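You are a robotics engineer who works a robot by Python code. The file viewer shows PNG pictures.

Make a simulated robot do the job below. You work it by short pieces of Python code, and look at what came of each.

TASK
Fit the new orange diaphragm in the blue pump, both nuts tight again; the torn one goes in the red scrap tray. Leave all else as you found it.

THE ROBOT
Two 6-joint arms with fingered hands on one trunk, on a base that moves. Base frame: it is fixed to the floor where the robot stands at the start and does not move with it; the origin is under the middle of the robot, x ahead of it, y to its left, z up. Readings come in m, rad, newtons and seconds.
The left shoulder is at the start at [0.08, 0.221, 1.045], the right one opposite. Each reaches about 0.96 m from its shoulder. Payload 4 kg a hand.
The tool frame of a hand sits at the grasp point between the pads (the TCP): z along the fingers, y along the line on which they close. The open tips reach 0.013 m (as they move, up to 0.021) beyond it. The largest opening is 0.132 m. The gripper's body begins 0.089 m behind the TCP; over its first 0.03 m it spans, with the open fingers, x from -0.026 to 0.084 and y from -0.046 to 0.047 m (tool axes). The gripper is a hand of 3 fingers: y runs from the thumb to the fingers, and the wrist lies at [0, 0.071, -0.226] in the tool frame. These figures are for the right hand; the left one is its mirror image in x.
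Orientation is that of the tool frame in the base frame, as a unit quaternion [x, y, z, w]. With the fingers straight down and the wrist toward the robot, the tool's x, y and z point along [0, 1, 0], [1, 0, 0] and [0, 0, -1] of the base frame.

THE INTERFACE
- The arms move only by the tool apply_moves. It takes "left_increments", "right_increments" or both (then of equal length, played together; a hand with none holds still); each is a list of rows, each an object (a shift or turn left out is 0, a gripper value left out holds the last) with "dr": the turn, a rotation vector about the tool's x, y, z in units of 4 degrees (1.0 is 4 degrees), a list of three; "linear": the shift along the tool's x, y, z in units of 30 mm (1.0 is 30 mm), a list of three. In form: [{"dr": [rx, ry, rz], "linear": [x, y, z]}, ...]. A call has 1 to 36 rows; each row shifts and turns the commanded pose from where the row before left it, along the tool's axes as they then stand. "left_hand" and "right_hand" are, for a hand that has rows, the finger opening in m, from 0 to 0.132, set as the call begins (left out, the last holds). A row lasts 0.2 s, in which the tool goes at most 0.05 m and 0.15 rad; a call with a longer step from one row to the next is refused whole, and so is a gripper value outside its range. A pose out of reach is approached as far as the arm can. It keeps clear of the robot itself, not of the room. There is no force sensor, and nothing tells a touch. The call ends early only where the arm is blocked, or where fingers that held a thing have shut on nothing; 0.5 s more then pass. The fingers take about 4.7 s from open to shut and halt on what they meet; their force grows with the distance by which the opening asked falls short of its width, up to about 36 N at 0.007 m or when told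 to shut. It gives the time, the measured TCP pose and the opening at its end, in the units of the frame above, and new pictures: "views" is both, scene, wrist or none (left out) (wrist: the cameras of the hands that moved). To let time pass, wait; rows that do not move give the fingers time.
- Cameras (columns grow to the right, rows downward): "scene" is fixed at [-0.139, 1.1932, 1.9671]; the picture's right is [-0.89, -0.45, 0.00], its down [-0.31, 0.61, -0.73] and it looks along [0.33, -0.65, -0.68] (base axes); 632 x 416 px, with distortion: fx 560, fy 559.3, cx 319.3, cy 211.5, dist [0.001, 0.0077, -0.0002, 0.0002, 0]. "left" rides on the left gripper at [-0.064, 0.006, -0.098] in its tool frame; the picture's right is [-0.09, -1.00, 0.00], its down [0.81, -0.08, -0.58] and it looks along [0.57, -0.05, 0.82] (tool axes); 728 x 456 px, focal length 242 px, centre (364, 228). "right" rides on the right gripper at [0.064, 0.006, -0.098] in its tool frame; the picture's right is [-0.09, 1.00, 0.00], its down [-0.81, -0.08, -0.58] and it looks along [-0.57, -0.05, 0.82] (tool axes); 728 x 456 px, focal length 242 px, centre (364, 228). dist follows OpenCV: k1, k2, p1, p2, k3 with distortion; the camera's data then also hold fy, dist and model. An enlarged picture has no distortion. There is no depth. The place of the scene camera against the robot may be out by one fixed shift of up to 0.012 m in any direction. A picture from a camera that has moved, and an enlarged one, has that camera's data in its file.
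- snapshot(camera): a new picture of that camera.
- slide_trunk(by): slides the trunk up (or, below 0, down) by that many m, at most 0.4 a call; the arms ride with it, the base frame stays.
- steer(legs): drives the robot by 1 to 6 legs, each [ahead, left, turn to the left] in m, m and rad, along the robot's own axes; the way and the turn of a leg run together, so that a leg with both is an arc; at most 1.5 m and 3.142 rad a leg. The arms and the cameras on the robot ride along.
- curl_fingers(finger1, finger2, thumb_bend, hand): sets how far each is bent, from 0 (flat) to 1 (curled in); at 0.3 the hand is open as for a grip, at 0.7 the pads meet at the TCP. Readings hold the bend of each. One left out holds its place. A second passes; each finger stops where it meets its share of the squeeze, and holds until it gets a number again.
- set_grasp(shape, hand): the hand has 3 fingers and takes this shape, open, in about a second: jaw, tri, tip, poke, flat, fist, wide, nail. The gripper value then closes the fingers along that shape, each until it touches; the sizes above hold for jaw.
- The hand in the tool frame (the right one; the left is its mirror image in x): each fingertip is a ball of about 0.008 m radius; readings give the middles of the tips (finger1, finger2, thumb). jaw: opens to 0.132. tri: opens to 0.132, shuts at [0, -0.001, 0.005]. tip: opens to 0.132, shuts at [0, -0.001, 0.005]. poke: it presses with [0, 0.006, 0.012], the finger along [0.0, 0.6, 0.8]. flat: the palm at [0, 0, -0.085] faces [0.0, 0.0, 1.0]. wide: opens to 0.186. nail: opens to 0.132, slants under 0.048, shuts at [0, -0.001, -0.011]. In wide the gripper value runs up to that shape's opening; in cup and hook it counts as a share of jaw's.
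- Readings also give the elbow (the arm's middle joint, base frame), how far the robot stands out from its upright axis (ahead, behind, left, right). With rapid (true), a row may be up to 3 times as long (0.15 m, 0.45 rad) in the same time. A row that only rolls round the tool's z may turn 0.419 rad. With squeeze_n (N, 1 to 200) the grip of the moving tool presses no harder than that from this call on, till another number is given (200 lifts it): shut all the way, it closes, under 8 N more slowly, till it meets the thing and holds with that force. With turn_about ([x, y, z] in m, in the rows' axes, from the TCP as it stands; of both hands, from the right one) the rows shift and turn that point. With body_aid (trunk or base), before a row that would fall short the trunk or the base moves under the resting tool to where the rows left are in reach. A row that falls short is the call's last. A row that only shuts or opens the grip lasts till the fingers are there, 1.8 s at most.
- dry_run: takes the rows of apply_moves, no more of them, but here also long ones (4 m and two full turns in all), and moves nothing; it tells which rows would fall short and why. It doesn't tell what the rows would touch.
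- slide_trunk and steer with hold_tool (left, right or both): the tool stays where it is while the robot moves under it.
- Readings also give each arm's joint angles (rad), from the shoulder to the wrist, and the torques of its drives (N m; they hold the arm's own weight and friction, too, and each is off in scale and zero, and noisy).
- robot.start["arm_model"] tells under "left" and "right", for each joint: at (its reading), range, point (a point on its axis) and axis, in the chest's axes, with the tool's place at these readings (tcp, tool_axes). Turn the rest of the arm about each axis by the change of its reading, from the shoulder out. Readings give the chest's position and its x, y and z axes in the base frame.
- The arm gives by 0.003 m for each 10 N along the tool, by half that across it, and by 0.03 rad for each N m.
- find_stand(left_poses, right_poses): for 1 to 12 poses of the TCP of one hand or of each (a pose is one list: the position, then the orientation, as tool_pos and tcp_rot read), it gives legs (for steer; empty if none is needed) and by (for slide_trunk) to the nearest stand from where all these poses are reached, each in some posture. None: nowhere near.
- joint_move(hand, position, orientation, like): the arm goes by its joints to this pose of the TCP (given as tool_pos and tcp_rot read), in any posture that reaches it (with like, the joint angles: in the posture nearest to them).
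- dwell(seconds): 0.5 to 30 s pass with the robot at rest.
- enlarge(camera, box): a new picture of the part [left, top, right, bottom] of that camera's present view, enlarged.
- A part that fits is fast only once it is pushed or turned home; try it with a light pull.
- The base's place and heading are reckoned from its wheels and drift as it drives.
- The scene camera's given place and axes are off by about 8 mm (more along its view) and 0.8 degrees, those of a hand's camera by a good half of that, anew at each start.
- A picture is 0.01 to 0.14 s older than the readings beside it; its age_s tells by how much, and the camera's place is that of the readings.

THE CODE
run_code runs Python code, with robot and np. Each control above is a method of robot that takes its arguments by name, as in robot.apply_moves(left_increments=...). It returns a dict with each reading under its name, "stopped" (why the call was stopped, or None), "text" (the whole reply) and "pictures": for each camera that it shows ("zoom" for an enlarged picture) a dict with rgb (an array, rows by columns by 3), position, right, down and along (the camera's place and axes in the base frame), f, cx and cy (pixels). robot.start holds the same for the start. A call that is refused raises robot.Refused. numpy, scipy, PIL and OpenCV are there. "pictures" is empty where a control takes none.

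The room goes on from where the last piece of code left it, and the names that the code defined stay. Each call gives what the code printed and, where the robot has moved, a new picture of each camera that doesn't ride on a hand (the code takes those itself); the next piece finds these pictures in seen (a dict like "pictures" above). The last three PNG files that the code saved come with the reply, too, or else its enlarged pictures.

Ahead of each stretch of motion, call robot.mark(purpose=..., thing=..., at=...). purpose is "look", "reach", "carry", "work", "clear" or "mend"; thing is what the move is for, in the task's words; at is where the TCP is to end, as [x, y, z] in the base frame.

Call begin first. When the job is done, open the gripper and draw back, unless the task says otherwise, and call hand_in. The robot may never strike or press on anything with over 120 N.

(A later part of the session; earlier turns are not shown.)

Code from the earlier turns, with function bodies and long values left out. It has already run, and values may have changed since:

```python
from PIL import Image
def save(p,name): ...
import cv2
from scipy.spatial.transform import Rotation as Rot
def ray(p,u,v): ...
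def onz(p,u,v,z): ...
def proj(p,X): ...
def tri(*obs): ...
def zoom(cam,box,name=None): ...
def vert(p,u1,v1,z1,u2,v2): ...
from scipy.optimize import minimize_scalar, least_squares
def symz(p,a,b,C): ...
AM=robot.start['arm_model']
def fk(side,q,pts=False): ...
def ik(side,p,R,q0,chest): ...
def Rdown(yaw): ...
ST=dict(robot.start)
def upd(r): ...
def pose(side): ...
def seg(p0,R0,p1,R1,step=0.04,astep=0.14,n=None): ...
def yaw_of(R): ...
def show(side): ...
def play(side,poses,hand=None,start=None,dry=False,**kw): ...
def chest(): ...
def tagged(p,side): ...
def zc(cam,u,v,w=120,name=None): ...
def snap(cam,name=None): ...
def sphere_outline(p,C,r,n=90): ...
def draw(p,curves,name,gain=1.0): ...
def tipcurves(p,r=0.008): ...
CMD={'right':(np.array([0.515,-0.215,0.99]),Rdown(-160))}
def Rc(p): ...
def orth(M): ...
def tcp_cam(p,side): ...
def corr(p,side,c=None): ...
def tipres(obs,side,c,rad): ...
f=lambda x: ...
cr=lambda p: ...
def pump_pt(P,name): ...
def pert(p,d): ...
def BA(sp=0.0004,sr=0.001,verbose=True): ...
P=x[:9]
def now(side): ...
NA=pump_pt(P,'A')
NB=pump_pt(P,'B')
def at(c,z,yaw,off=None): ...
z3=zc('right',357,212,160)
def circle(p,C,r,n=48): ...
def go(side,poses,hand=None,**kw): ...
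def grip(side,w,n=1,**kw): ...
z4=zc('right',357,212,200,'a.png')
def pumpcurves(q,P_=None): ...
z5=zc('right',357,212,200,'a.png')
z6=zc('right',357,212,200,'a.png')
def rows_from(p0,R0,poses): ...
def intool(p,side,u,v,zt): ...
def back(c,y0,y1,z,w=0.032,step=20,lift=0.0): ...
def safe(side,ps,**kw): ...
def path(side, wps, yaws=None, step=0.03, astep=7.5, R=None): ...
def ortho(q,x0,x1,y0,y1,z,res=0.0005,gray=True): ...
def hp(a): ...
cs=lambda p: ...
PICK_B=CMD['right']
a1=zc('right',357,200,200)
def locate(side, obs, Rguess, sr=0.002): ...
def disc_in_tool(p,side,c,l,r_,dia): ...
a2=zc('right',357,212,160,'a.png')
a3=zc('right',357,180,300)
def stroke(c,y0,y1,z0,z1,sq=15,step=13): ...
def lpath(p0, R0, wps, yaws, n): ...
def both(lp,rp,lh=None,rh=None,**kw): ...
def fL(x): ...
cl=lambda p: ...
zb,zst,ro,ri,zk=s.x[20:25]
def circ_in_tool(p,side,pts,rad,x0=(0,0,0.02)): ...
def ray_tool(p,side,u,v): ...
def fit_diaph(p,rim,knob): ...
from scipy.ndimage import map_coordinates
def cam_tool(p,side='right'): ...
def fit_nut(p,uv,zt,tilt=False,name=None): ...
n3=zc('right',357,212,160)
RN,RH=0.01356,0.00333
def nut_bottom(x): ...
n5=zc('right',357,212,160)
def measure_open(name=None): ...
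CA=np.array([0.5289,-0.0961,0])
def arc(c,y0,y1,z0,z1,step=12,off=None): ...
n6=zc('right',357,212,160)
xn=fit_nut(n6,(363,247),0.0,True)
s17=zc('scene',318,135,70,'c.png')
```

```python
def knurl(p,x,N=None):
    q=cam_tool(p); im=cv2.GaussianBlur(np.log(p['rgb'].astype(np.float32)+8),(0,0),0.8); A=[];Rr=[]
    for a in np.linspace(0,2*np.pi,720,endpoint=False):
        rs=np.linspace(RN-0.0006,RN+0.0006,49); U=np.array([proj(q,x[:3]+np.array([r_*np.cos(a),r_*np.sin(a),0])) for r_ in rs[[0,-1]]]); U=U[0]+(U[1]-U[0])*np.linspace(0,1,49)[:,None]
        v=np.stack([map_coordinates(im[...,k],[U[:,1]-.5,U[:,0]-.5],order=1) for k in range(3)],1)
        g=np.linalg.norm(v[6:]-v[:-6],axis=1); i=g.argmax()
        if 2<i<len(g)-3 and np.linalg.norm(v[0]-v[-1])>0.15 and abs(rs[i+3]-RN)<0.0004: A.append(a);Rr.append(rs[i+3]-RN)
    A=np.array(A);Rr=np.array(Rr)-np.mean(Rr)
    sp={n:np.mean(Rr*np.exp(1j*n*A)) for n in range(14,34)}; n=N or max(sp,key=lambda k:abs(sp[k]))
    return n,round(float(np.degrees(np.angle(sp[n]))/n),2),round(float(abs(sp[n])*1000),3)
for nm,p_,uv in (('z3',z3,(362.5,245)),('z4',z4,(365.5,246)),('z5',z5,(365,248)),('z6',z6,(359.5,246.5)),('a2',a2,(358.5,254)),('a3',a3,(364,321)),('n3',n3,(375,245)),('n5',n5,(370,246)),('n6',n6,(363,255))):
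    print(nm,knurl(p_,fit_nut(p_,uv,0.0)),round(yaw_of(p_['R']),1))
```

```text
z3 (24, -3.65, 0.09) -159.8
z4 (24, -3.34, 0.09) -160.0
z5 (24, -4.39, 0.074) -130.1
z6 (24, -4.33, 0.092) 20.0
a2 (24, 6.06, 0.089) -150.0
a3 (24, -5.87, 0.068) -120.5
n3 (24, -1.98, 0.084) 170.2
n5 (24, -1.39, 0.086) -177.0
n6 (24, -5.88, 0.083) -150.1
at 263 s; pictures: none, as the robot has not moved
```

```python
robot.mark(purpose="work",thing="tighten the second nut",at=[CA[0],CA[1],0.9015])
r=back(CA,-150,120,0.9020,lift=0.002)
def state(name=None,uv=(363,250)):
    n=zc('right',357,212,160,name); x=fit_nut(n,uv,0.0); k=knurl(n,x,24); y=yaw_of(tcp_cam(n,'right')[1])
    print('nut',x[:3],'phase',k,'yaw %.1f'%y,'abs %.1f'%((y-k[1])%15)); return n,x,k[1]
def pumpshift():
    s=zc('scene',318,135,70,'c.png'); a=s17['rgb'][200:400,480:620].mean(2).astype(np.float32); b=s['rgb'][200:400,480:620].mean(2).astype(np.float32)
    d=cv2.phaseCorrelate(a,b,cv2.createHanningWindow(a.shape[::-1],cv2.CV_32F)); print('pump shift px',np.round(d[0],2),round(d[1],2)); return np.hypot(*d[0])
state('b.png')
r=stroke(CA,120,22.5,0.9020,0.9017,sq=25,step=10)
state('a.png'); pumpshift()
```

```text
right t 267.9 stop None p [ 0.5284 -0.0982  0.9039] yaw 120.0 z [-0.0019 -0.0005 -1.    ] w 0.0333
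   tips [[0.0114, 0.0233, 0.004], [-0.0118, 0.0225, 0.0045], [0.0001, -0.0257, 0.004]] q [-0.419, 0.225, 0.0, 1.164, -0.712, -1.365, -1.532] tau [1.85, 12.36, -1.0, 5.54, -0.53, 0.02, -0.03]
nut [0.0008 0.0001 0.0008] phase (24, -5.69, 0.086) yaw 120.0 abs 5.7
right t 271.8 stop None p [ 0.5262 -0.0986  0.9027] yaw 22.6 z [ 0.  0. -1.] w 0.0213
   tips [[0.0117, 0.0155, 0.0046], [-0.0107, 0.0159, 0.0038], [0.0004, -0.0179, 0.0033]] q [-0.284, 0.529, 0.0, 0.695, -0.075, -1.913, -0.11] tau [3.12, 19.58, -0.71, 4.71, -0.43, -0.15, 0.21]
nut [ 0.0001  0.0008 -0.0006] phase (24, -5.49, 0.079) yaw 22.5 abs 13.0
pump shift px [-0.02  0.01] 0.98
at 272 s; pictures: scene, b.png, a.png, c.png
```

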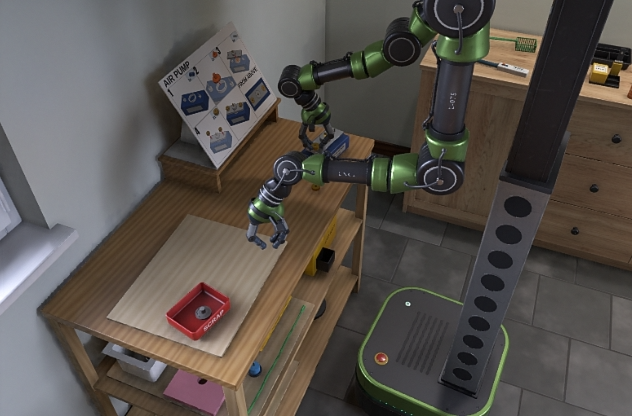

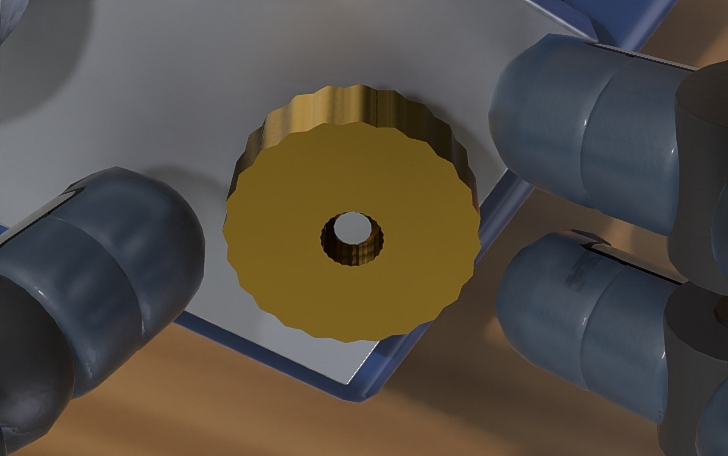

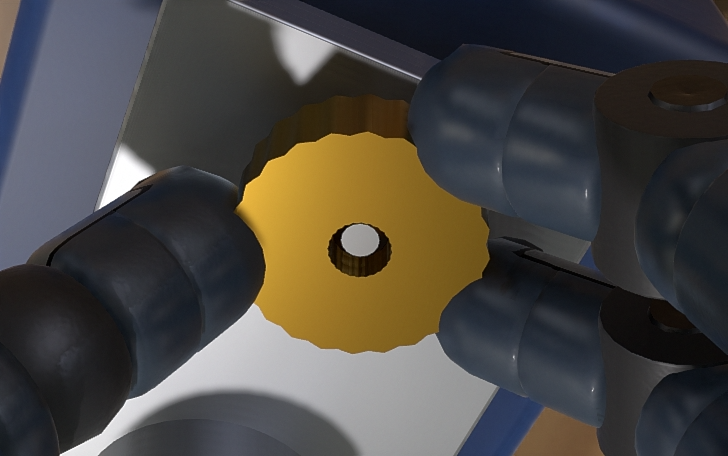

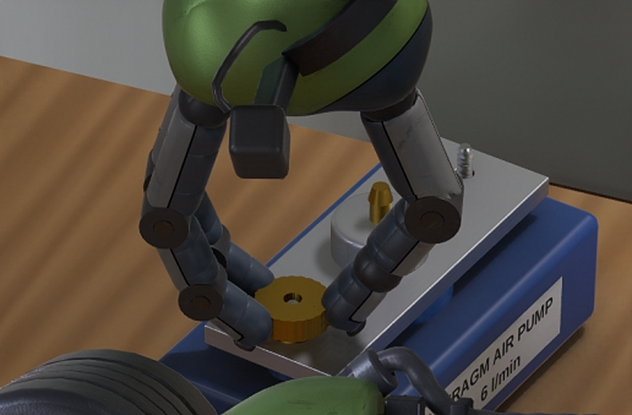

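```python
def tighten(c,y,z,ph,nmax=4,stepdeg=22.5):
    for i in range(nmax):
        r=safe('right',arc(c,y,y-stepdeg,z,z,7.5)); y-=stepdeg
        n,x,k=state('a.png'); d=(k-ph+7.5)%15-7.5; ph=k; s=pumpshift(); print('   slip',round(d,1))
        if abs(d)>1.5 or s>1.5: break
    return y,ph
y,ph=tighten(CA,22.5,0.9017,-5.49)
```

```text
right t 272.8 stop None p [ 0.5263 -0.097   0.9033] yaw 0.2 z [-0.0014 -0.0042 -1.    ] w 0.0213
   tips [[0.0117, 0.0155, 0.0046], [-0.0107, 0.0159, 0.0038], [0.0004, -0.0179, 0.0033]] q [-0.236, 0.525, 0.0, 0.7, 0.154, -1.902, 0.234] tau [2.84, 19.01, -0.66, 6.37, -0.17, -0.12, 0.2]
nut [-0.      0.0008 -0.0004] phase (24, -5.41, 0.08) yaw 0.1 abs 5.5
pump shift px [-0.03 -0.03] 0.98
   slip 0.1
right t 273.9 stop None p [ 0.5264 -0.0966  0.9036] yaw -22.2 z [ 0.0006 -0.0044 -1.    ] w 0.0213
   tips [[0.0117, 0.0155, 0.0046], [-0.0107, 0.0159, 0.0038], [0.0004, -0.0179, 0.0033]] q [-0.187, 0.471, 0.0, 0.791, 0.372, -1.854, 0.571] tau [2.49, 19.05, -0.73, 6.07, 0.34, -0.29, 0.04]
nut [ 0.0001  0.0008 -0.0003] phase (24, -6.03, 0.074) yaw -22.4 abs 13.6
pump shift px [-0.01 -0.03] 0.98
   slip -0.6
right t 275.1 stop None p [ 0.526  -0.0971  0.9019] yaw -44.7 z [ 0.0026 -0.0011 -1.    ] w 0.0212
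   tips [[0.0117, 0.0155, 0.0046], [-0.0107, 0.0159, 0.0038], [0.0004, -0.0179, 0.0033]] q [-0.147, 0.393, 0.0, 0.916, 0.55, -1.74, 0.902] tau [1.81, 17.45, -1.52, 6.35, 0.56, -0.15, 0.06]
nut [ 0.0002  0.0008 -0.0003] phase (24, -6.93, 0.089) yaw -44.9 abs 7.0
pump shift px [-0.02 -0.04] 0.98
   slip -0.9
right t 276.2 stop None p [ 0.5263 -0.0968  0.9017] yaw -67.4 z [-0.0039 -0.0008 -1.    ] w 0.0212
   tips [[0.0117, 0.0155, 0.0046], [-0.0107, 0.0159, 0.0038], [0.0004, -0.0179, 0.0033]] q [-0.122, 0.312, 0.0, 1.037, 0.667, -1.571, 1.222] tau [2.08, 15.41, -0.79, 6.39, 0.76, 0.19, 0.11]
nut [ 0.0001  0.0008 -0.0003] phase (24, 5.59, 0.09) yaw -67.5 abs 1.9
pump shift px [-0.02 -0.03] 0.98
   slip -2.5
at 276 s; pictures: scene, a.png, c.png
```

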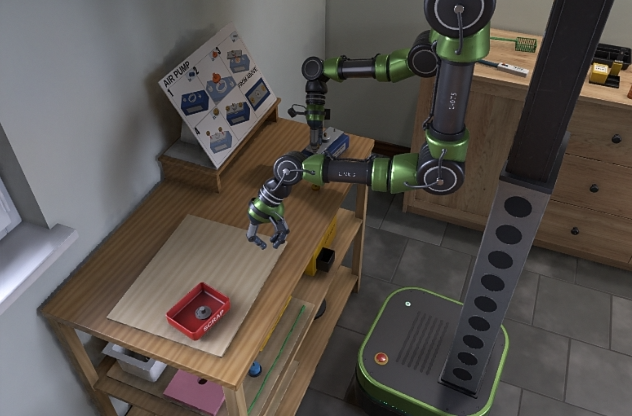

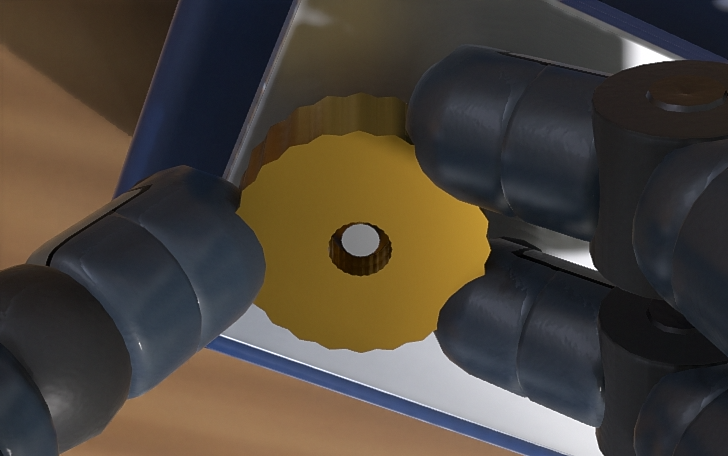

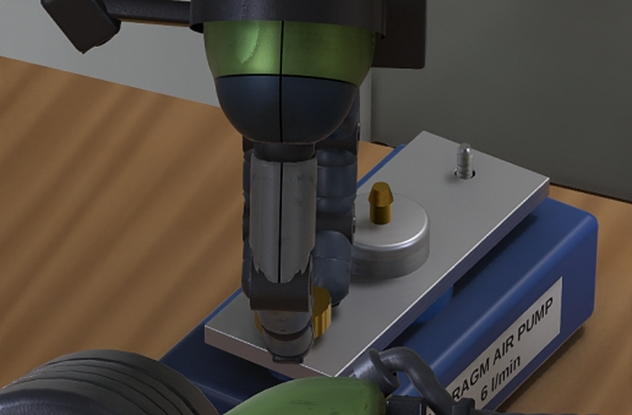

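```python
y,ph=tighten(CA,y,0.9017,ph,nmax=1,stepdeg=10)
```

```text
right t 277.0 stop None p [ 0.5265 -0.0968  0.9017] yaw -77.0 z [ 0.0005 -0.004  -1.    ] w 0.0212
   tips [[0.0117, 0.0155, 0.0046], [-0.0107, 0.0159, 0.0038], [0.0004, -0.0179, 0.0033]] q [-0.117, 0.271, 0.0, 1.094, 0.695, -1.482, 1.354] tau [3.42, 14.9, -0.52, 7.05, 0.2, 0.28, 0.22]
nut [ 0.0002  0.0008 -0.0003] phase (24, 4.32, 0.07) yaw -77.1 abs 8.6
pump shift px [-0.02  0.03] 0.98
   slip -1.3
at 277 s; pictures: scene, a.png, c.png
```

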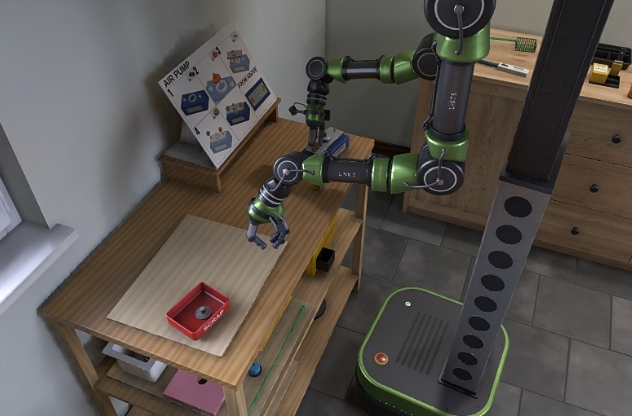

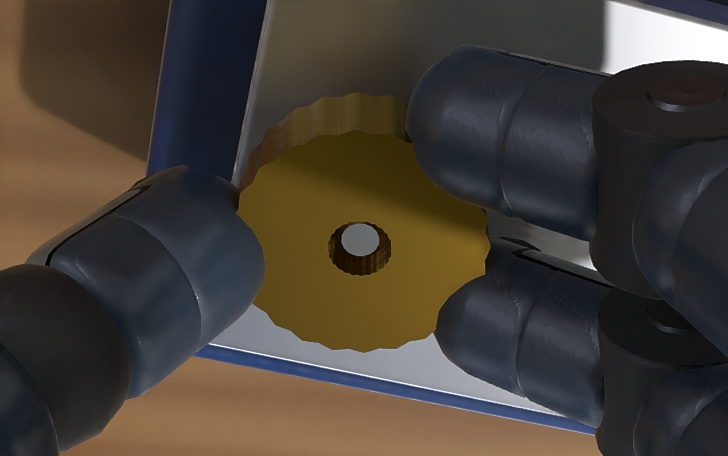

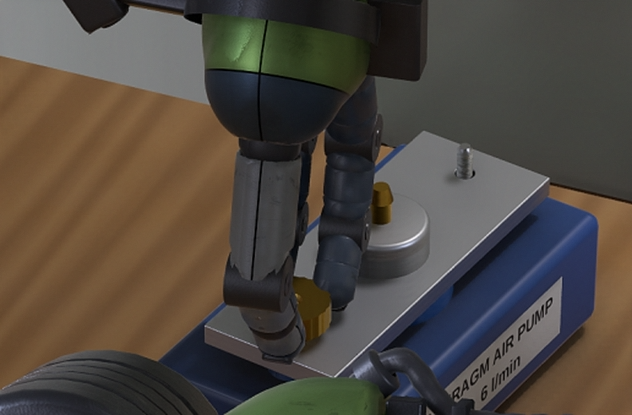

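```python
def stud_depth(p,x,d0=0.0021,name=None):
    q=cam_tool(p); im=cv2.GaussianBlur(p['rgb'].astype(np.float32),(0,0),0.7); o=q['position']
    def edges(C,rad,angs,ch,sign,wd=0.0004):
        pts=[]
        for a in angs:
            U=np.array([proj(q,C+np.array([r_*np.cos(a),r_*np.sin(a),0])) for r_ in (rad-wd,rad+wd)]); U=U[0]+(U[1]-U[0])*np.linspace(0,1,81)[:,None]
            v=map_coordinates(im[...,ch],[U[:,1]-.5,U[:,0]-.5],order=1); g=sign*(v[10:]-v[:-10]); i=g.argmax()
            if 0<i<len(g)-1 and g[i]>5: pts.append(U[i+5])
        return np.array(pts)
    def cfit(pts,z,x0):
        D=np.array([ray(q,u,v)[1] for u,v in pts]); X=o+D*((z-o[2])/D[:,2])[:,None]
        return least_squares(lambda y:(np.linalg.norm(X[:,:2]-y[:2],axis=1)-y[2])/0.00005,x0,x_scale=0.001,loss='cauchy').x
    A=np.linspace(0,2*np.pi,180,endpoint=False)
    ph_=edges(x[:3],RH,A,0,1); hc=cfit(ph_,x[2],[x[0],x[1],RH]); d=d0
    for it in range(3):
        ps_=edges(np.array([hc[0],hc[1],x[2]+d]),0.002,A[np.cos(A)<0.6],2,-1); sc_=cfit(ps_,x[2]+d,[hc[0],hc[1],0.002])
        v=np.array([sc_[0],sc_[1],x[2]+d])-o; d+=(hc[0]-sc_[0])*v[2]/v[0]
    if name: draw(p,[ph_,ps_],name)
    return round(d*1000,3),round(sc_[2]*1000,3),round((sc_[1]-hc[1])*1000,3)
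nn=zc('right',357,212,160)
for nm,p_,uv,d0 in (('tight B',z3,(362.5,245),.0021),('tight B grip',z4,(365.5,246),.0021),('B+30',z5,(365,248),.0021),('B+180',z6,(359.5,246.5),.0026),('tight A',a2,(358.5,254),.0021),('tight A far',a1,(381.5,224),.0021),('n6',n6,(363,255),.0025),('now',nn,(360,248),.0021)):
    print(nm,stud_depth(p_,fit_nut(p_,uv,0.0168 if 'far' in nm else 0.0),d0))
```

```text
tight B (np.float64(1.934), np.float64(2.03), np.float64(-0.003))
tight B grip (np.float64(1.908), np.float64(2.034), np.float64(0.007))
B+30 (np.float64(2.002), np.float64(2.037), np.float64(0.023))
B+180 (np.float64(2.406), np.float64(2.036), np.float64(0.003))
tight A (np.float64(1.946), np.float64(2.039), np.float64(0.005))
tight A far (np.float64(1.989), np.float64(2.046), np.float64(-0.002))
n6 (np.float64(2.262), np.float64(2.028), np.float64(0.018))
now (np.float64(1.768), np.float64(2.03), np.float64(0.002))
at 277 s; pictures: 385_zoom.png
```

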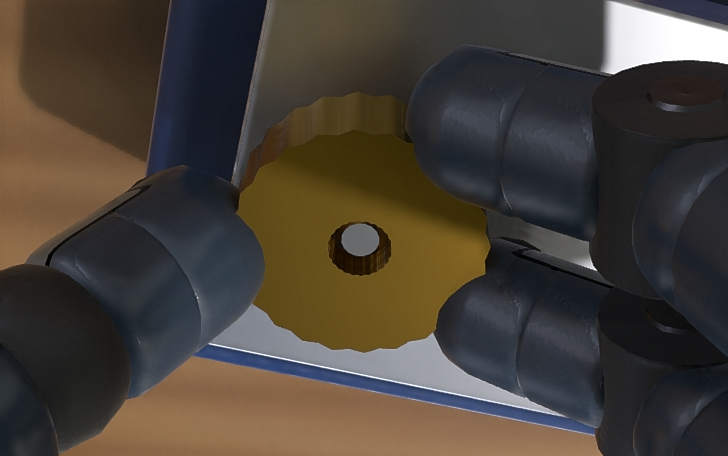

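```python
def axes_at(side,q):
    m=AM[side]; R=np.eye(3); Ax=[]
    for i in range(7):
        a=np.array(m['axis'][i]); Ax.append(R@a)
        if np.linalg.norm(a)>.5: R=R@Rot.from_rotvec(a/np.linalg.norm(a)*(q[i]-m['at'][i])).as_matrix()
    return np.array(Ax)
def tz(q,tau):
    Ax=axes_at('right',q); p,R,Pn=fk('right',q,True); M=np.linalg.solve(Ax[4:7],np.array(tau)[4:7]); u=Pn[5]-p
    return round(float(M@u/u[2]),2),(R.T@M).round(2)
D=[('free -160',[0.044,-0.01,0,1.463,0.342,-0.822,2.594],[0.4,0.56,-0.11]),
('free -162',[0.038,-0.012,0,1.475,0.309,-0.82,2.655],[0.24,0.55,-0.07]),
('free 183',[-0.304,0.061,0,1.374,-0.23,-0.764,-2.777],[0.04,0.51,-0.15]),
('free 120',[-0.419,0.225,0,1.164,-0.712,-1.365,-1.532],[-0.53,0.02,-0.03]),
('free start',[-0.023,1.375,0,2.243,-0.016,1.967,0.01],[0.09,-0.5,-0.15]),
('unscrew B -130',[0.119,0.051,0,1.391,0.651,-1.105,1.953],[1.21,0.02,0.12]),
('unscrew A -120',[-0.148,0.124,0,1.288,0.632,-1.021,2.018],[0.07,0.42,-0.37]),
('unscrew B 20',[-0.061,0.391,0,0.934,-0.199,-1.995,-0.305],[0.16,-0.18,-0.32]),
('unscrew B -7',[0.005,0.396,0,0.929,0.093,-2.016,0.133],[0.63,0.47,-0.57]),
('screw -150',[-0.222,0.065,0,1.363,0.283,-0.766,2.704],[0.62,0.89,0.13]),
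('22',[-0.284,0.529,0,0.695,-0.075,-1.913,-0.11],[-0.43,-0.15,0.21]),
('0',[-0.236,0.525,0,0.7,0.154,-1.902,0.234],[-0.17,-0.12,0.2]),
('-22',[-0.187,0.471,0,0.791,0.372,-1.854,0.571],[0.34,-0.29,0.04]),
('-45',[-0.147,0.393,0,0.916,0.55,-1.74,0.902],[0.56,-0.15,0.06]),
('-67',[-0.122,0.312,0,1.037,0.667,-1.571,1.222],[0.76,0.19,0.11]),
('-77',[-0.117,0.271,0,1.094,0.695,-1.482,1.354],[0.2,0.28,0.22])]
for n,q,t in D: print(n,tz(q,[0]*4+t))
```

```text
free -160 (0.21, array([ 0.82, -0.13, -0.25]))
free -162 (0.1, array([ 0.67, -0.02, -0.11]))
free 183 (0.3, array([ 0.4 , -0.2 , -0.36]))
free 120 (0.05, array([ 0.53, -0.01, -0.05]))
free start (0.16, array([ 0.5 ,  0.07, -0.14]))
unscrew B -130 (0.07, array([ 1.21, -0.43, -0.21]))
unscrew A -120 (0.26, array([ 0.46,  0.43, -0.13]))
unscrew B 20 (0.28, array([ 0.16,  0.27, -0.19]))
unscrew B -7 (0.36, array([-0.41,  0.74, -0.13]))
screw -150 (-0.0, array([ 1.13, -0.32, -0.1 ]))
22 (-0.06, array([ 0.19, -0.41, -0.07]))
0 (-0.14, array([ 0.09, -0.23,  0.07]))
-22 (-0.1, array([0.44, 0.09, 0.13]))
-45 (-0.15, array([0.55, 0.15, 0.2 ]))
-67 (-0.28, array([0.65, 0.27, 0.37]))
-77 (-0.34, array([0.12, 0.1 , 0.37]))
at 277 s; pictures: none, as the robot has not moved
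```

```python
p,R=CMD['right']
robot.mark(purpose="clear",thing="second nut",at=(p+[0,0,0.022]).tolist())
r=grip('right',0.034)
n,x,k=state('a.png'); print(stud_depth(n,x,0.0018))
```

```text
right t 278.2 stop None p [ 0.5285 -0.0971  0.9026] yaw -77.5 z [ 0.002   0.0002 -1.    ] w 0.034
   tips [[0.0115, 0.0253, 0.0052], [-0.0123, 0.0252, 0.0043], [0.0, -0.0269, 0.0042]] q [-0.117, 0.271, 0.0, 1.1, 0.696, -1.48, 1.361] tau [1.75, 13.68, -0.19, 5.21, 0.74, -0.09, -0.08]
nut [-0.0002 -0.0002  0.    ] phase (24, 2.56, 0.097) yaw -77.5 abs 9.9
(np.float64(1.873), np.float64(2.026), np.float64(0.011))
at 278 s; pictures: scene, a.png
```

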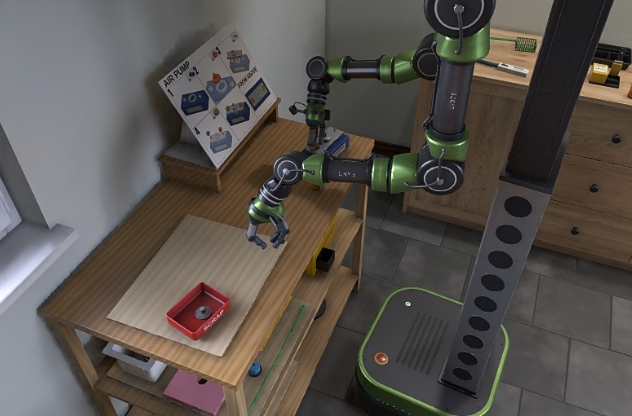

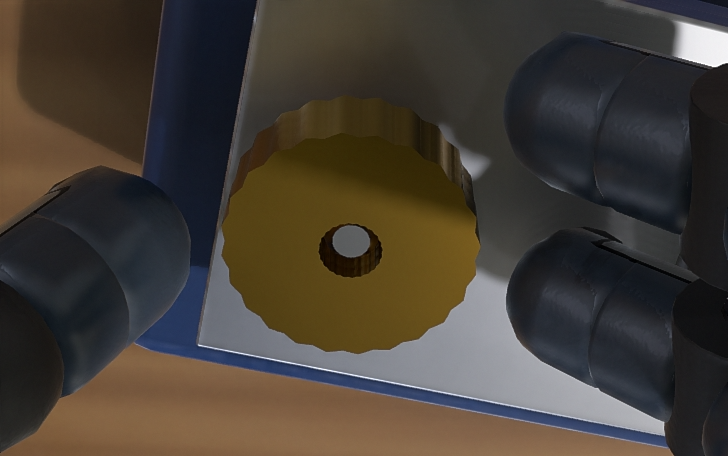

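```python
for w,uv in ((160,(350,250)),(128,(347,255)),(140,(349,253))):
    n=zc('right',357,212,w); x=fit_nut(n,uv,0.0); print(x,knurl(n,x,24),stud_depth(n,x,0.0018,'a.png'))
x=fit_nut(nn,(360,248),0.0); print(stud_depth(nn,x,0.0018,'b.png'),stud_depth(nn,x,0.0021))
x=fit_nut(a2,(358.5,254),0.0); print(stud_depth(a2,x,0.0018,'c.png'))
for f_ in 'abc':
    im=Image.open(f_+'.png').crop((290,200,430,300)).resize((700,500),Image.LANCZOS); im.save(f_+'.png')
```

```text
[-0.0002 -0.0002  0.      0.      0.    ] (24, 2.58, 0.097) (np.float64(1.874), np.float64(2.027), np.float64(0.011))
[-0.0002 -0.0002 -0.0001  0.      0.    ] (24, 2.6, 0.096) (np.float64(1.86), np.float64(2.021), np.float64(0.005))
[-0.0002 -0.0002 -0.      0.      0.    ] (24, 2.56, 0.097) (np.float64(1.874), np.float64(2.032), np.float64(0.006))
(np.float64(1.768), np.float64(2.03), np.float64(0.002)) (np.float64(1.768), np.float64(2.03), np.float64(0.002))
(np.float64(1.947), np.float64(2.039), np.float64(0.005))
at 278 s; pictures: a.png, b.png, c.png
```

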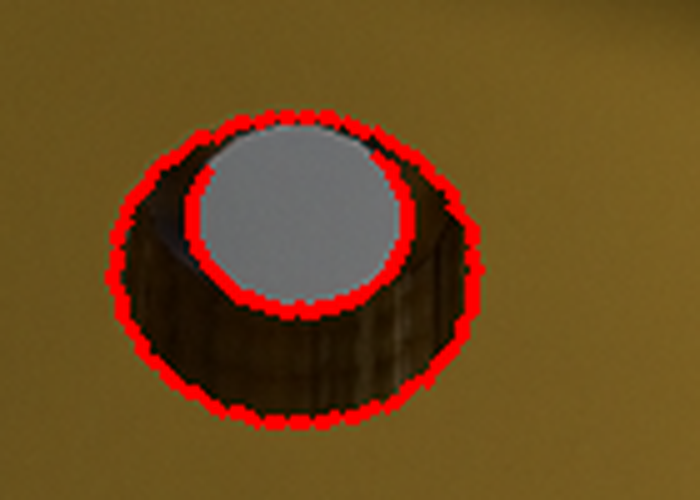

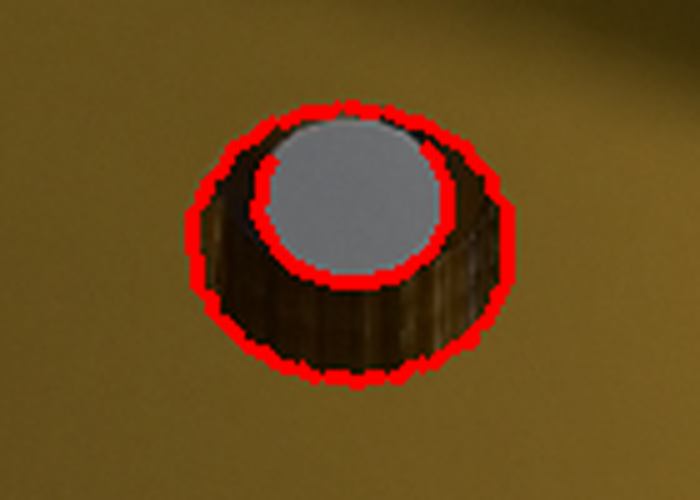

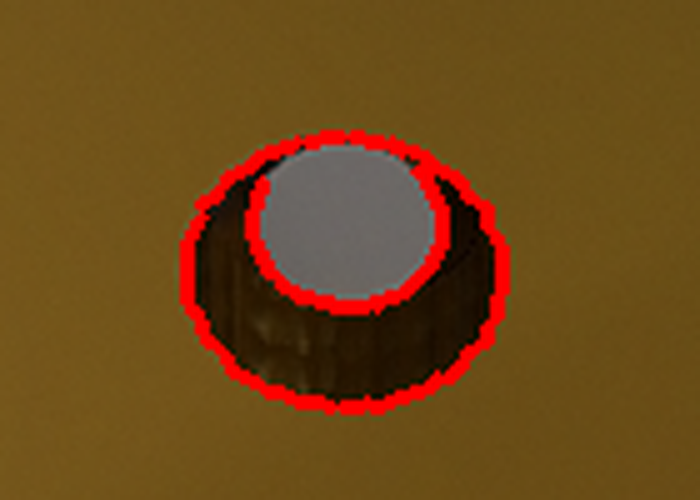

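```python
p,R=CMD['right']; top=np.array([p[0],p[1],0.921])
eB=PICK_B[0]
robot.mark(purpose="reach",thing="first nut on the table",at=eB.tolist())
r=safe('right',[(p+[0,0,0.008],R),(top,R)]+[(top,Rdown(y_)) for y_ in np.linspace(-77.5,110,10)[1:]])
n=zc('right',357,195,140); x=fit_nut(n,tuple(proj(cam_tool(n),[0,0,0.0195])),0.0195,name='b.png'); k=knurl(n,x,24); print(x,k,(yaw_of(tcp_cam(n,'right')[1])-k[1])%15,stud_depth(n,x,0.0019,'a.png'))
```

```text
right t 281.0 stop None p [ 0.5274 -0.0962  0.9235] yaw 110.3 z [-0.0016 -0.0023 -1.    ] w 0.0331
   tips [[0.0127, 0.0248, 0.0058], [-0.0123, 0.0252, 0.0043], [-0.0005, -0.0253, 0.0046]] q [-0.424, 0.246, 0.0, 1.192, -0.698, -1.515, -1.431] tau [1.21, 13.52, -1.12, 4.88, -0.7, 0.01, -0.12]
[ 0.0003 -0.0014  0.0203  0.      0.    ] (24, -4.72, 0.086) 9.885917347229991 (np.float64(1.884), np.float64(2.034), np.float64(-0.01))
at 281 s; pictures: scene, b.png, a.png
```

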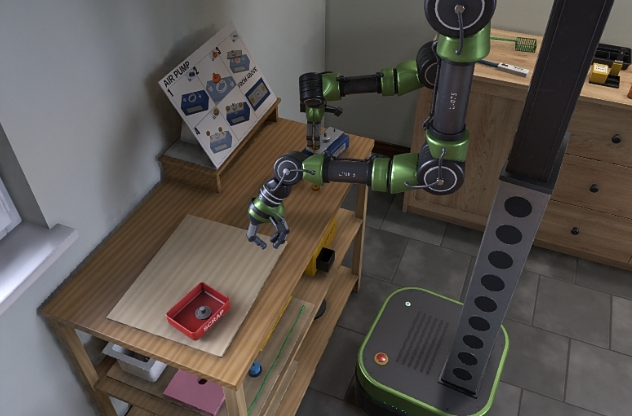

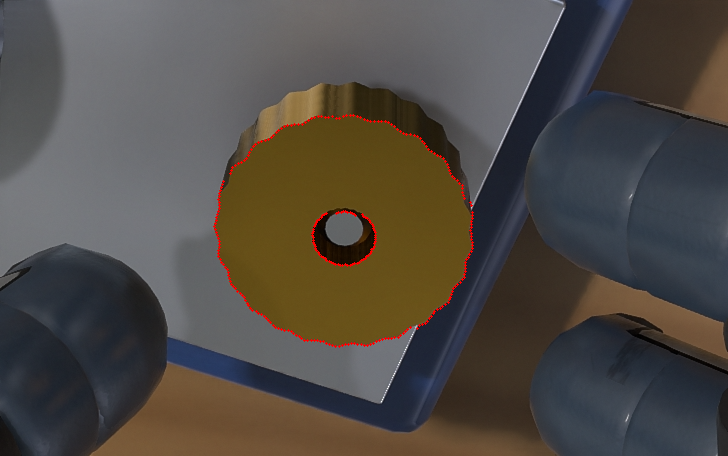

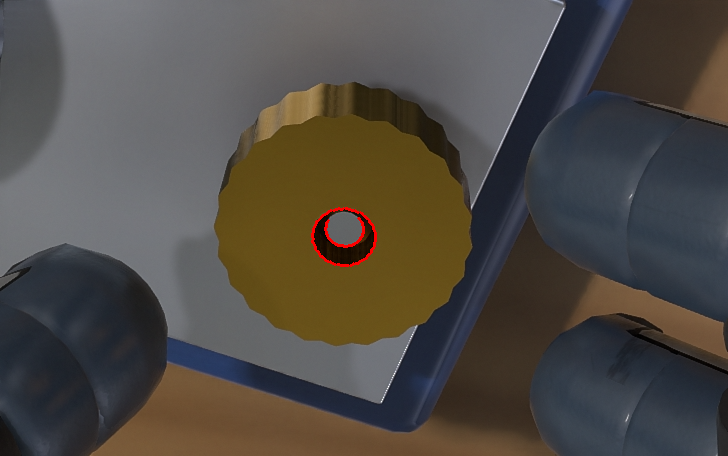

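```python
p,R=CMD['right']; e=np.array([0.4715,0.0105,0.850])
r=safe('right',path('right',[[0.485,-0.015,0.918],e+[0,0,0.03],e],yaws=[110,148,162,165],step=0.028),hand=0.037)
n1=zc('right',357,200,160,'a.png')
```

```text
right t 283.7 stop None p [0.4705 0.0109 0.852 ] yaw 165.0 z [ 0.  0. -1.] w 0.0351
   tips [[0.0133, 0.0255, 0.0063], [-0.0126, 0.0263, 0.0046], [-0.0003, -0.0268, 0.0058]] q [-0.658, 0.147, 0.0, 1.107, -0.702, -0.915, -1.876] tau [1.42, 11.58, -0.76, 4.74, -0.33, 0.29, -0.13]
at 284 s; pictures: scene, a.png
```

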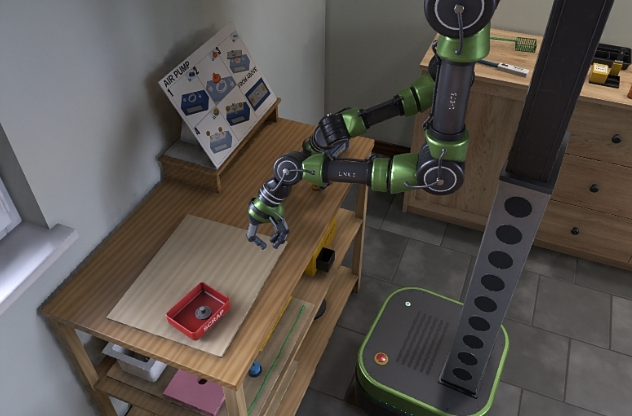

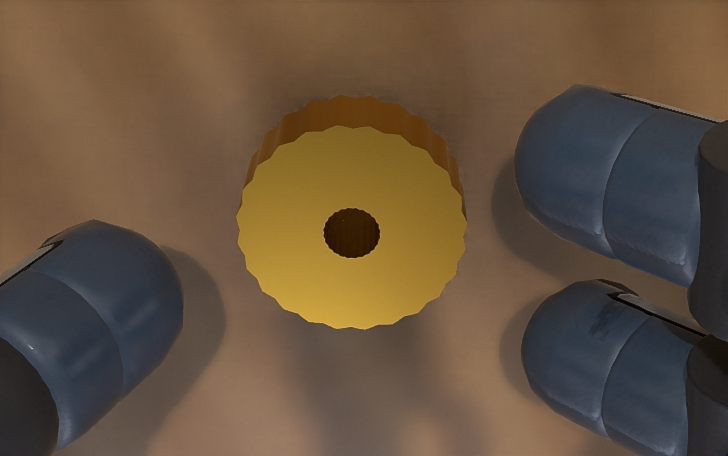

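```python
xn=fit_nut(n1,(351.5,233),0.016); print(xn)
assert abs(xn[2]-0.016)<0.003 and np.hypot(*xn[:2])<0.004
p,R=CMD['right']; t=p+R@(xn[:3]-[0.0002,0.0008,0.0001])
r=safe('right',[(t+[0,0,0.009],R),(t+[0,0,0.002],R),(t,R)],hand=0.032)
n2=zc('right',357,212,160); print('open',fit_nut(n2,(363,246),0.0,True))
r=grip('right',0.0,squeeze_n=12)
n3=zc('right',357,212,160); xs=fit_nut(n3,(366,246),0.0,True); print('shut',xs)
assert 0.015<ST['right_grip_width']<0.025
p,R=CMD['right']; e,Re=at(NB,0.926,165,np.array([0.0002,0.0015,0]))
robot.mark(purpose="carry",thing="first nut onto its stud",at=[e[0],e[1],0.906])
r=safe('right',path('right',[p+[0,0,0.05],p+[0.005,-0.03,0.098],[0.497,-0.125,0.945],e+[-0.002,0.012,0.012],e],step=0.028))
n4=zc('right',357,195,180,'a.png'); n4w=zc('right',365,230,300,'b.png'); s18=zc('scene',326,130,70,'c.png')
```

```text
[-0.0008 -0.0007  0.0171  0.      0.    ]
right t 284.7 stop None p [0.4721 0.009  0.835 ] yaw 165.0 z [-0.0028  0.0004 -1.    ] w 0.0322
   tips [[0.0124, 0.0224, 0.0047], [-0.0123, 0.0235, 0.0051], [0.0006, -0.0244, 0.0042]] q [-0.654, 0.18, 0.0, 1.007, -0.737, -0.862, -1.824] tau [1.45, 12.04, -1.45, 5.38, -0.43, 0.17, -0.07]
open [-0.0002  0.0009 -0.0003  0.0034 -0.0061]
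right t 286.2 stop None p [0.4719 0.009  0.835 ] yaw 165.1 z [ 0.  0. -1.] w 0.0187
   tips [[0.0124, 0.0182, 0.0051], [-0.012, 0.0177, 0.005], [0.0, -0.0167, 0.0043]] q [-0.656, 0.178, 0.0, 1.007, -0.737, -0.862, -1.824] tau [1.06, 11.63, -0.74, 4.89, -0.31, 0.06, -0.11]
shut [-0.      0.0024 -0.0007  0.0388 -0.0126]
right t 289.6 stop None p [ 0.5147 -0.2146  0.9272] yaw 165.1 z [-0.0028  0.0004 -1.    ] w 0.0186
   tips [[0.0115, 0.0167, 0.0047], [-0.012, 0.0177, 0.005], [0.0, -0.0167, 0.0043]] q [-0.065, -0.03, 0.0, 1.545, -0.274, -0.86, -2.707] tau [1.67, 8.03, -0.46, 6.08, -0.27, 0.73, 0.06]
at 290 s; pictures: scene, a.png, b.png, c.png
```

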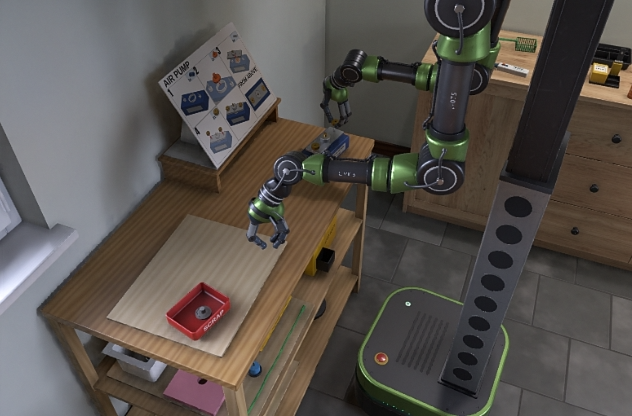

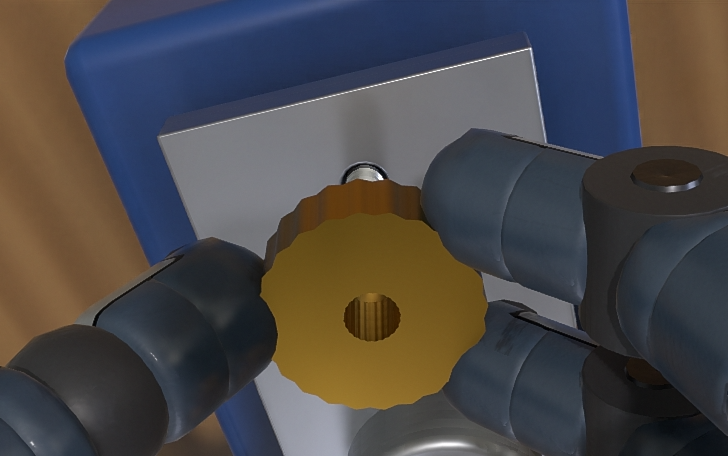

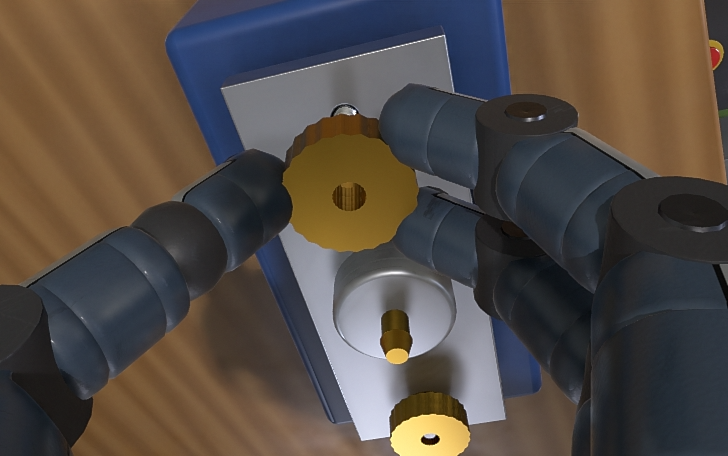

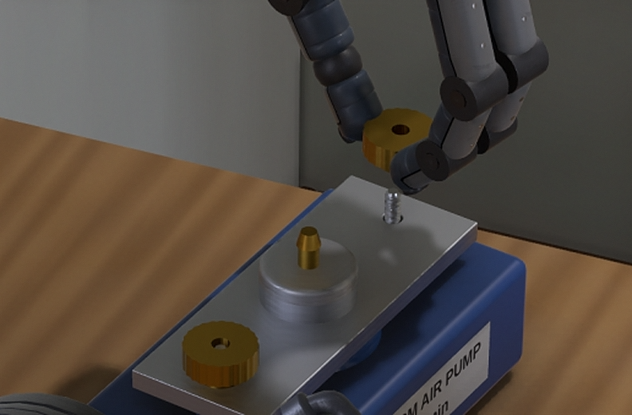

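```python
xn=fit_nut(n4,(372,317),-0.0005,True); print(xn,nut_bottom(xn))
xx,res=locate('right',[(n4,pump_pt(P,'Bf'),(158,137)),(n4,pump_pt(P,'Bn'),(532,47)),(n4w,pump_pt(P,'S'),(397.5,356)),(n4w,NA,(430,439.5)),(n4w,pump_pt(P,'Af'),(361,441)),(n4w,pump_pt(P,'An'),(506,420))],Rdown(165)); print(xx,res)
R=CMD['right'][1]; Rm=Rot.from_rotvec(xx[3:]).as_matrix()@R; st=Rm.T@(np.array([*NB[:2],zst])-xx[:3]); print('stud in tool',st)
print('from hole',intool(n4,'right',365,162,xx[2]-0.8873)-[0.0039,0,0])
q=cs(s18); dd=onz(q,401,129.5,xx[2]-xn[2])-onz(q,392.5,191,zst); print('scene nut-stud',R.T@dd,dd@q['right'],'pred',(R@(xn[:3]-st))@q['right'])
print(now('right')[0],CMD['right'][0])
```

```text
[ 0.0001  0.0023 -0.0009  0.0303  0.0023] [0.0002 0.0018 0.0132]
[ 0.5155 -0.2133  0.9257  0.0001  0.0001  0.0028] [-0.1 -0.4 -0.7  0.4  0.1  0.2  0.   0.4  0.8 -0.2  1.1 -0.5  0.   0.
  1.4]
stud in tool [-0.0009  0.0004  0.0262]
from hole [-0.0009  0.0007  0.0384]
scene nut-stud [ 0.0017  0.0021 -0.0271] 0.002610985057424983 pred 0.0019473424515882307
[ 0.5164 -0.2142  0.9266] [ 0.5168 -0.2126  0.926 ]
at 290 s; pictures: none, as the robot has not moved
```

```python
p,R=CMD['right']; t=p+R@np.array([-0.0010,-0.0013,0])
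r=safe('right',[(np.array([t[0],t[1],z]),R) for z in (0.921,0.917,0.914,0.9115,0.909,0.9065)])
n5=zc('right',357,212,160); xn=fit_nut(n5,(375,250),-0.001,True); print(xn); save(n5,'a.png'); s18=zc('scene',326,130,70,'c.png')
```

```text
right t 291.3 stop None p [ 0.5168 -0.2133  0.9084] yaw 165.1 z [ 0.  0. -1.] w 0.0189
   tips [[0.0115, 0.0167, 0.0047], [-0.0124, 0.017, 0.0058], [0.0, -0.0167, 0.0043]] q [-0.068, -0.012, 0.0, 1.468, -0.291, -0.805, -2.681] tau [1.46, 9.69, -0.92, 5.41, -0.22, 0.77, 0.01]
[ 0.0004  0.0021 -0.0013  0.0304  0.0014]
at 291 s; pictures: scene, a.png, c.png
```

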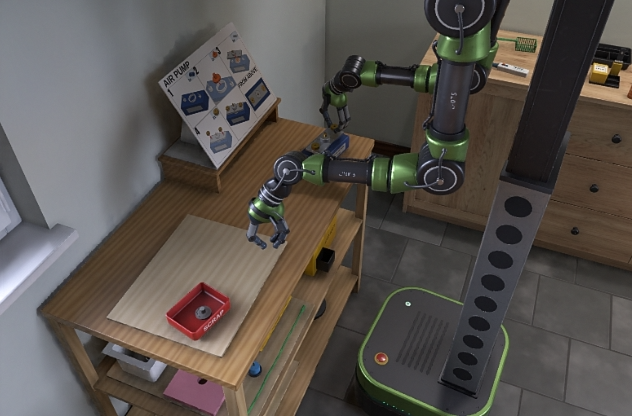

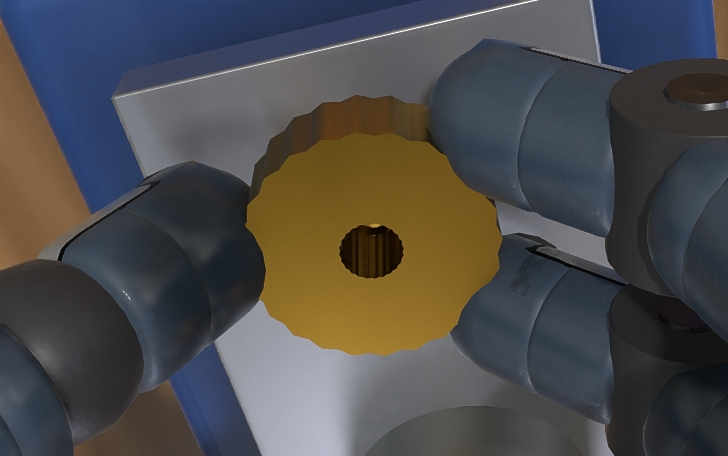

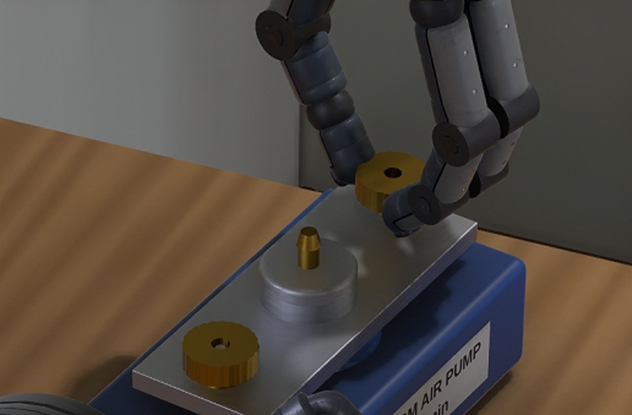

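```python
p,R=CMD['right']; off=np.array([0.0003,0.0015,0]); CB=p+R@off; print(CB,NB)
robot.mark(purpose="work",thing="screw the first nut on",at=[CB[0],CB[1],0.903])
r=safe('right',[at(CB,0.9048,165,off),at(CB,0.9036,165,off)]+arc(CB,165,-162,0.9036,0.9027,13,off))
n6=zc('right',357,212,160); xn=fit_nut(n6,(370,250),-0.001,True); print(xn,stud_depth(n6,xn,0.005)); save(n6,'a.png'); s18=zc('scene',326,130,70,'c.png')
```

```text
[ 0.5168 -0.2119  0.9065] [ 0.5153 -0.2124  0.9014]
right t 297.4 stop None p [ 0.5161 -0.2129  0.9054] yaw -162.2 z [ 0.0068  0.0025 -1.    ] w 0.0196
   tips [[0.0116, 0.0162, 0.0049], [-0.0121, 0.0168, 0.0035], [-0.0009, -0.0184, 0.0035]] q [0.04, -0.014, 0.0, 1.459, 0.319, -0.798, 2.642] tau [1.42, 9.93, -0.99, 6.57, 0.01, 1.11, -0.2]
[-0.0001  0.0012 -0.0014 -0.0059  0.0032] (np.float64(5.019), np.float64(2.006), np.float64(0.033))
at 297 s; pictures: scene, a.png, c.png
```

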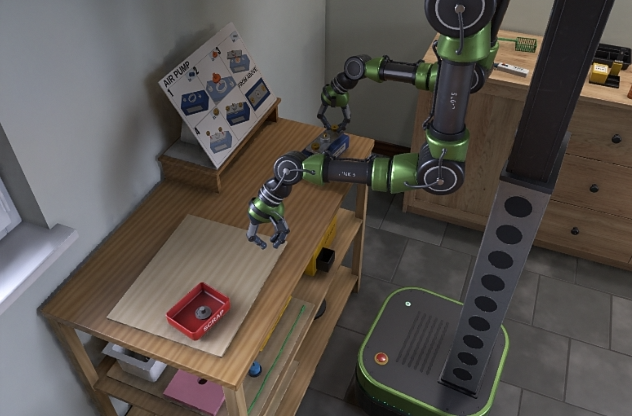

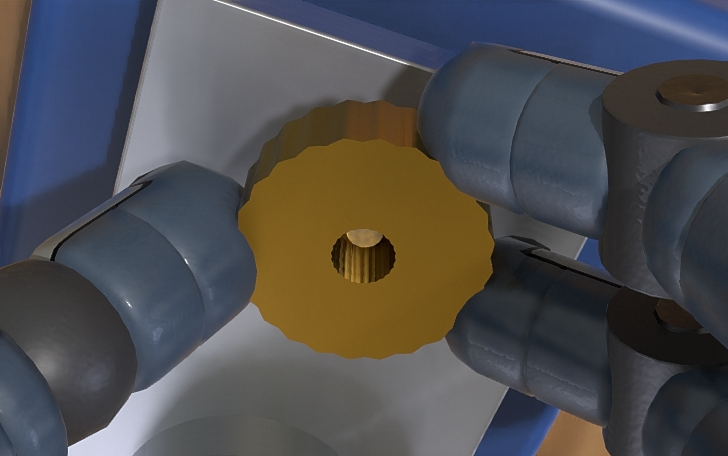

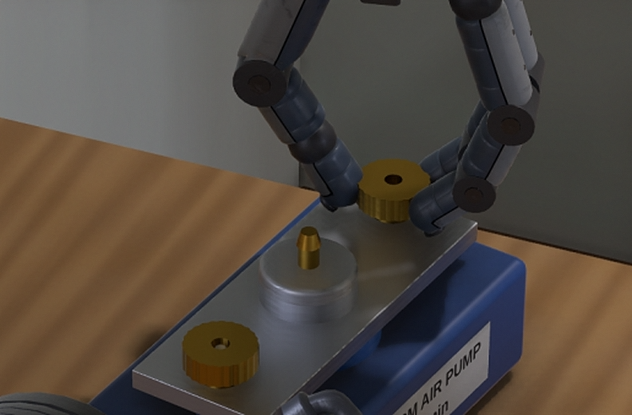

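```python
CB=np.array([0.5165,-0.2120,0])
r=back(CB,-162,167,0.9032)
m=measure_open('b.png')
r=stroke(CB,167,-162,0.9032,0.9023)
r=back(CB,-162,167,0.9023)
m=measure_open('a.png')
n=zc('right',357,212,160); print(stud_depth(n,m,0.0041))
```

```text
right t 302.7 stop None p [ 0.5166 -0.2145  0.9054] yaw 167.1 z [ 0.0044  0.0009 -1.    ] w 0.0323
   tips [[0.0115, 0.024, 0.0048], [-0.0121, 0.0236, 0.0052], [0.0006, -0.0251, 0.0048]] q [-0.059, -0.017, 0.0, 1.463, -0.26, -0.78, -2.733] tau [0.87, 8.73, -0.53, 6.53, -0.03, 0.56, -0.17]
nut in tool [-0.0005  0.0017 -0.0014] spread [0.0014 0.0001 0.    ]
right t 309.6 stop None p [ 0.5167 -0.2145  0.9046] yaw -161.7 z [ 0.0023  0.0032 -1.    ] w 0.0189
   tips [[0.0127, 0.0157, 0.0056], [-0.012, 0.0171, 0.0048], [-0.0004, -0.0173, 0.0033]] q [0.044, -0.012, 0.0, 1.452, 0.33, -0.799, 2.627] tau [1.43, 7.38, -0.26, 5.86, 0.01, 0.31, -0.06]
right t 314.9 stop None p [ 0.5151 -0.2142  0.904 ] yaw 166.7 z [ 0.0016  0.0012 -1.    ] w 0.0326
   tips [[0.012, 0.0238, 0.0051], [-0.0111, 0.0239, 0.0053], [-0.0004, -0.0251, 0.004]] q [-0.061, -0.019, 0.0, 1.461, -0.267, -0.778, -2.721] tau [2.13, 8.42, -0.83, 6.01, 0.02, 0.46, -0.18]
nut in tool [-0.0003  0.0008 -0.0015] spread [0.0007 0.0001 0.0005]
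(np.float64(4.097), np.float64(2.01), np.float64(0.011))
at 315 s; pictures: scene, b.png, a.png
```

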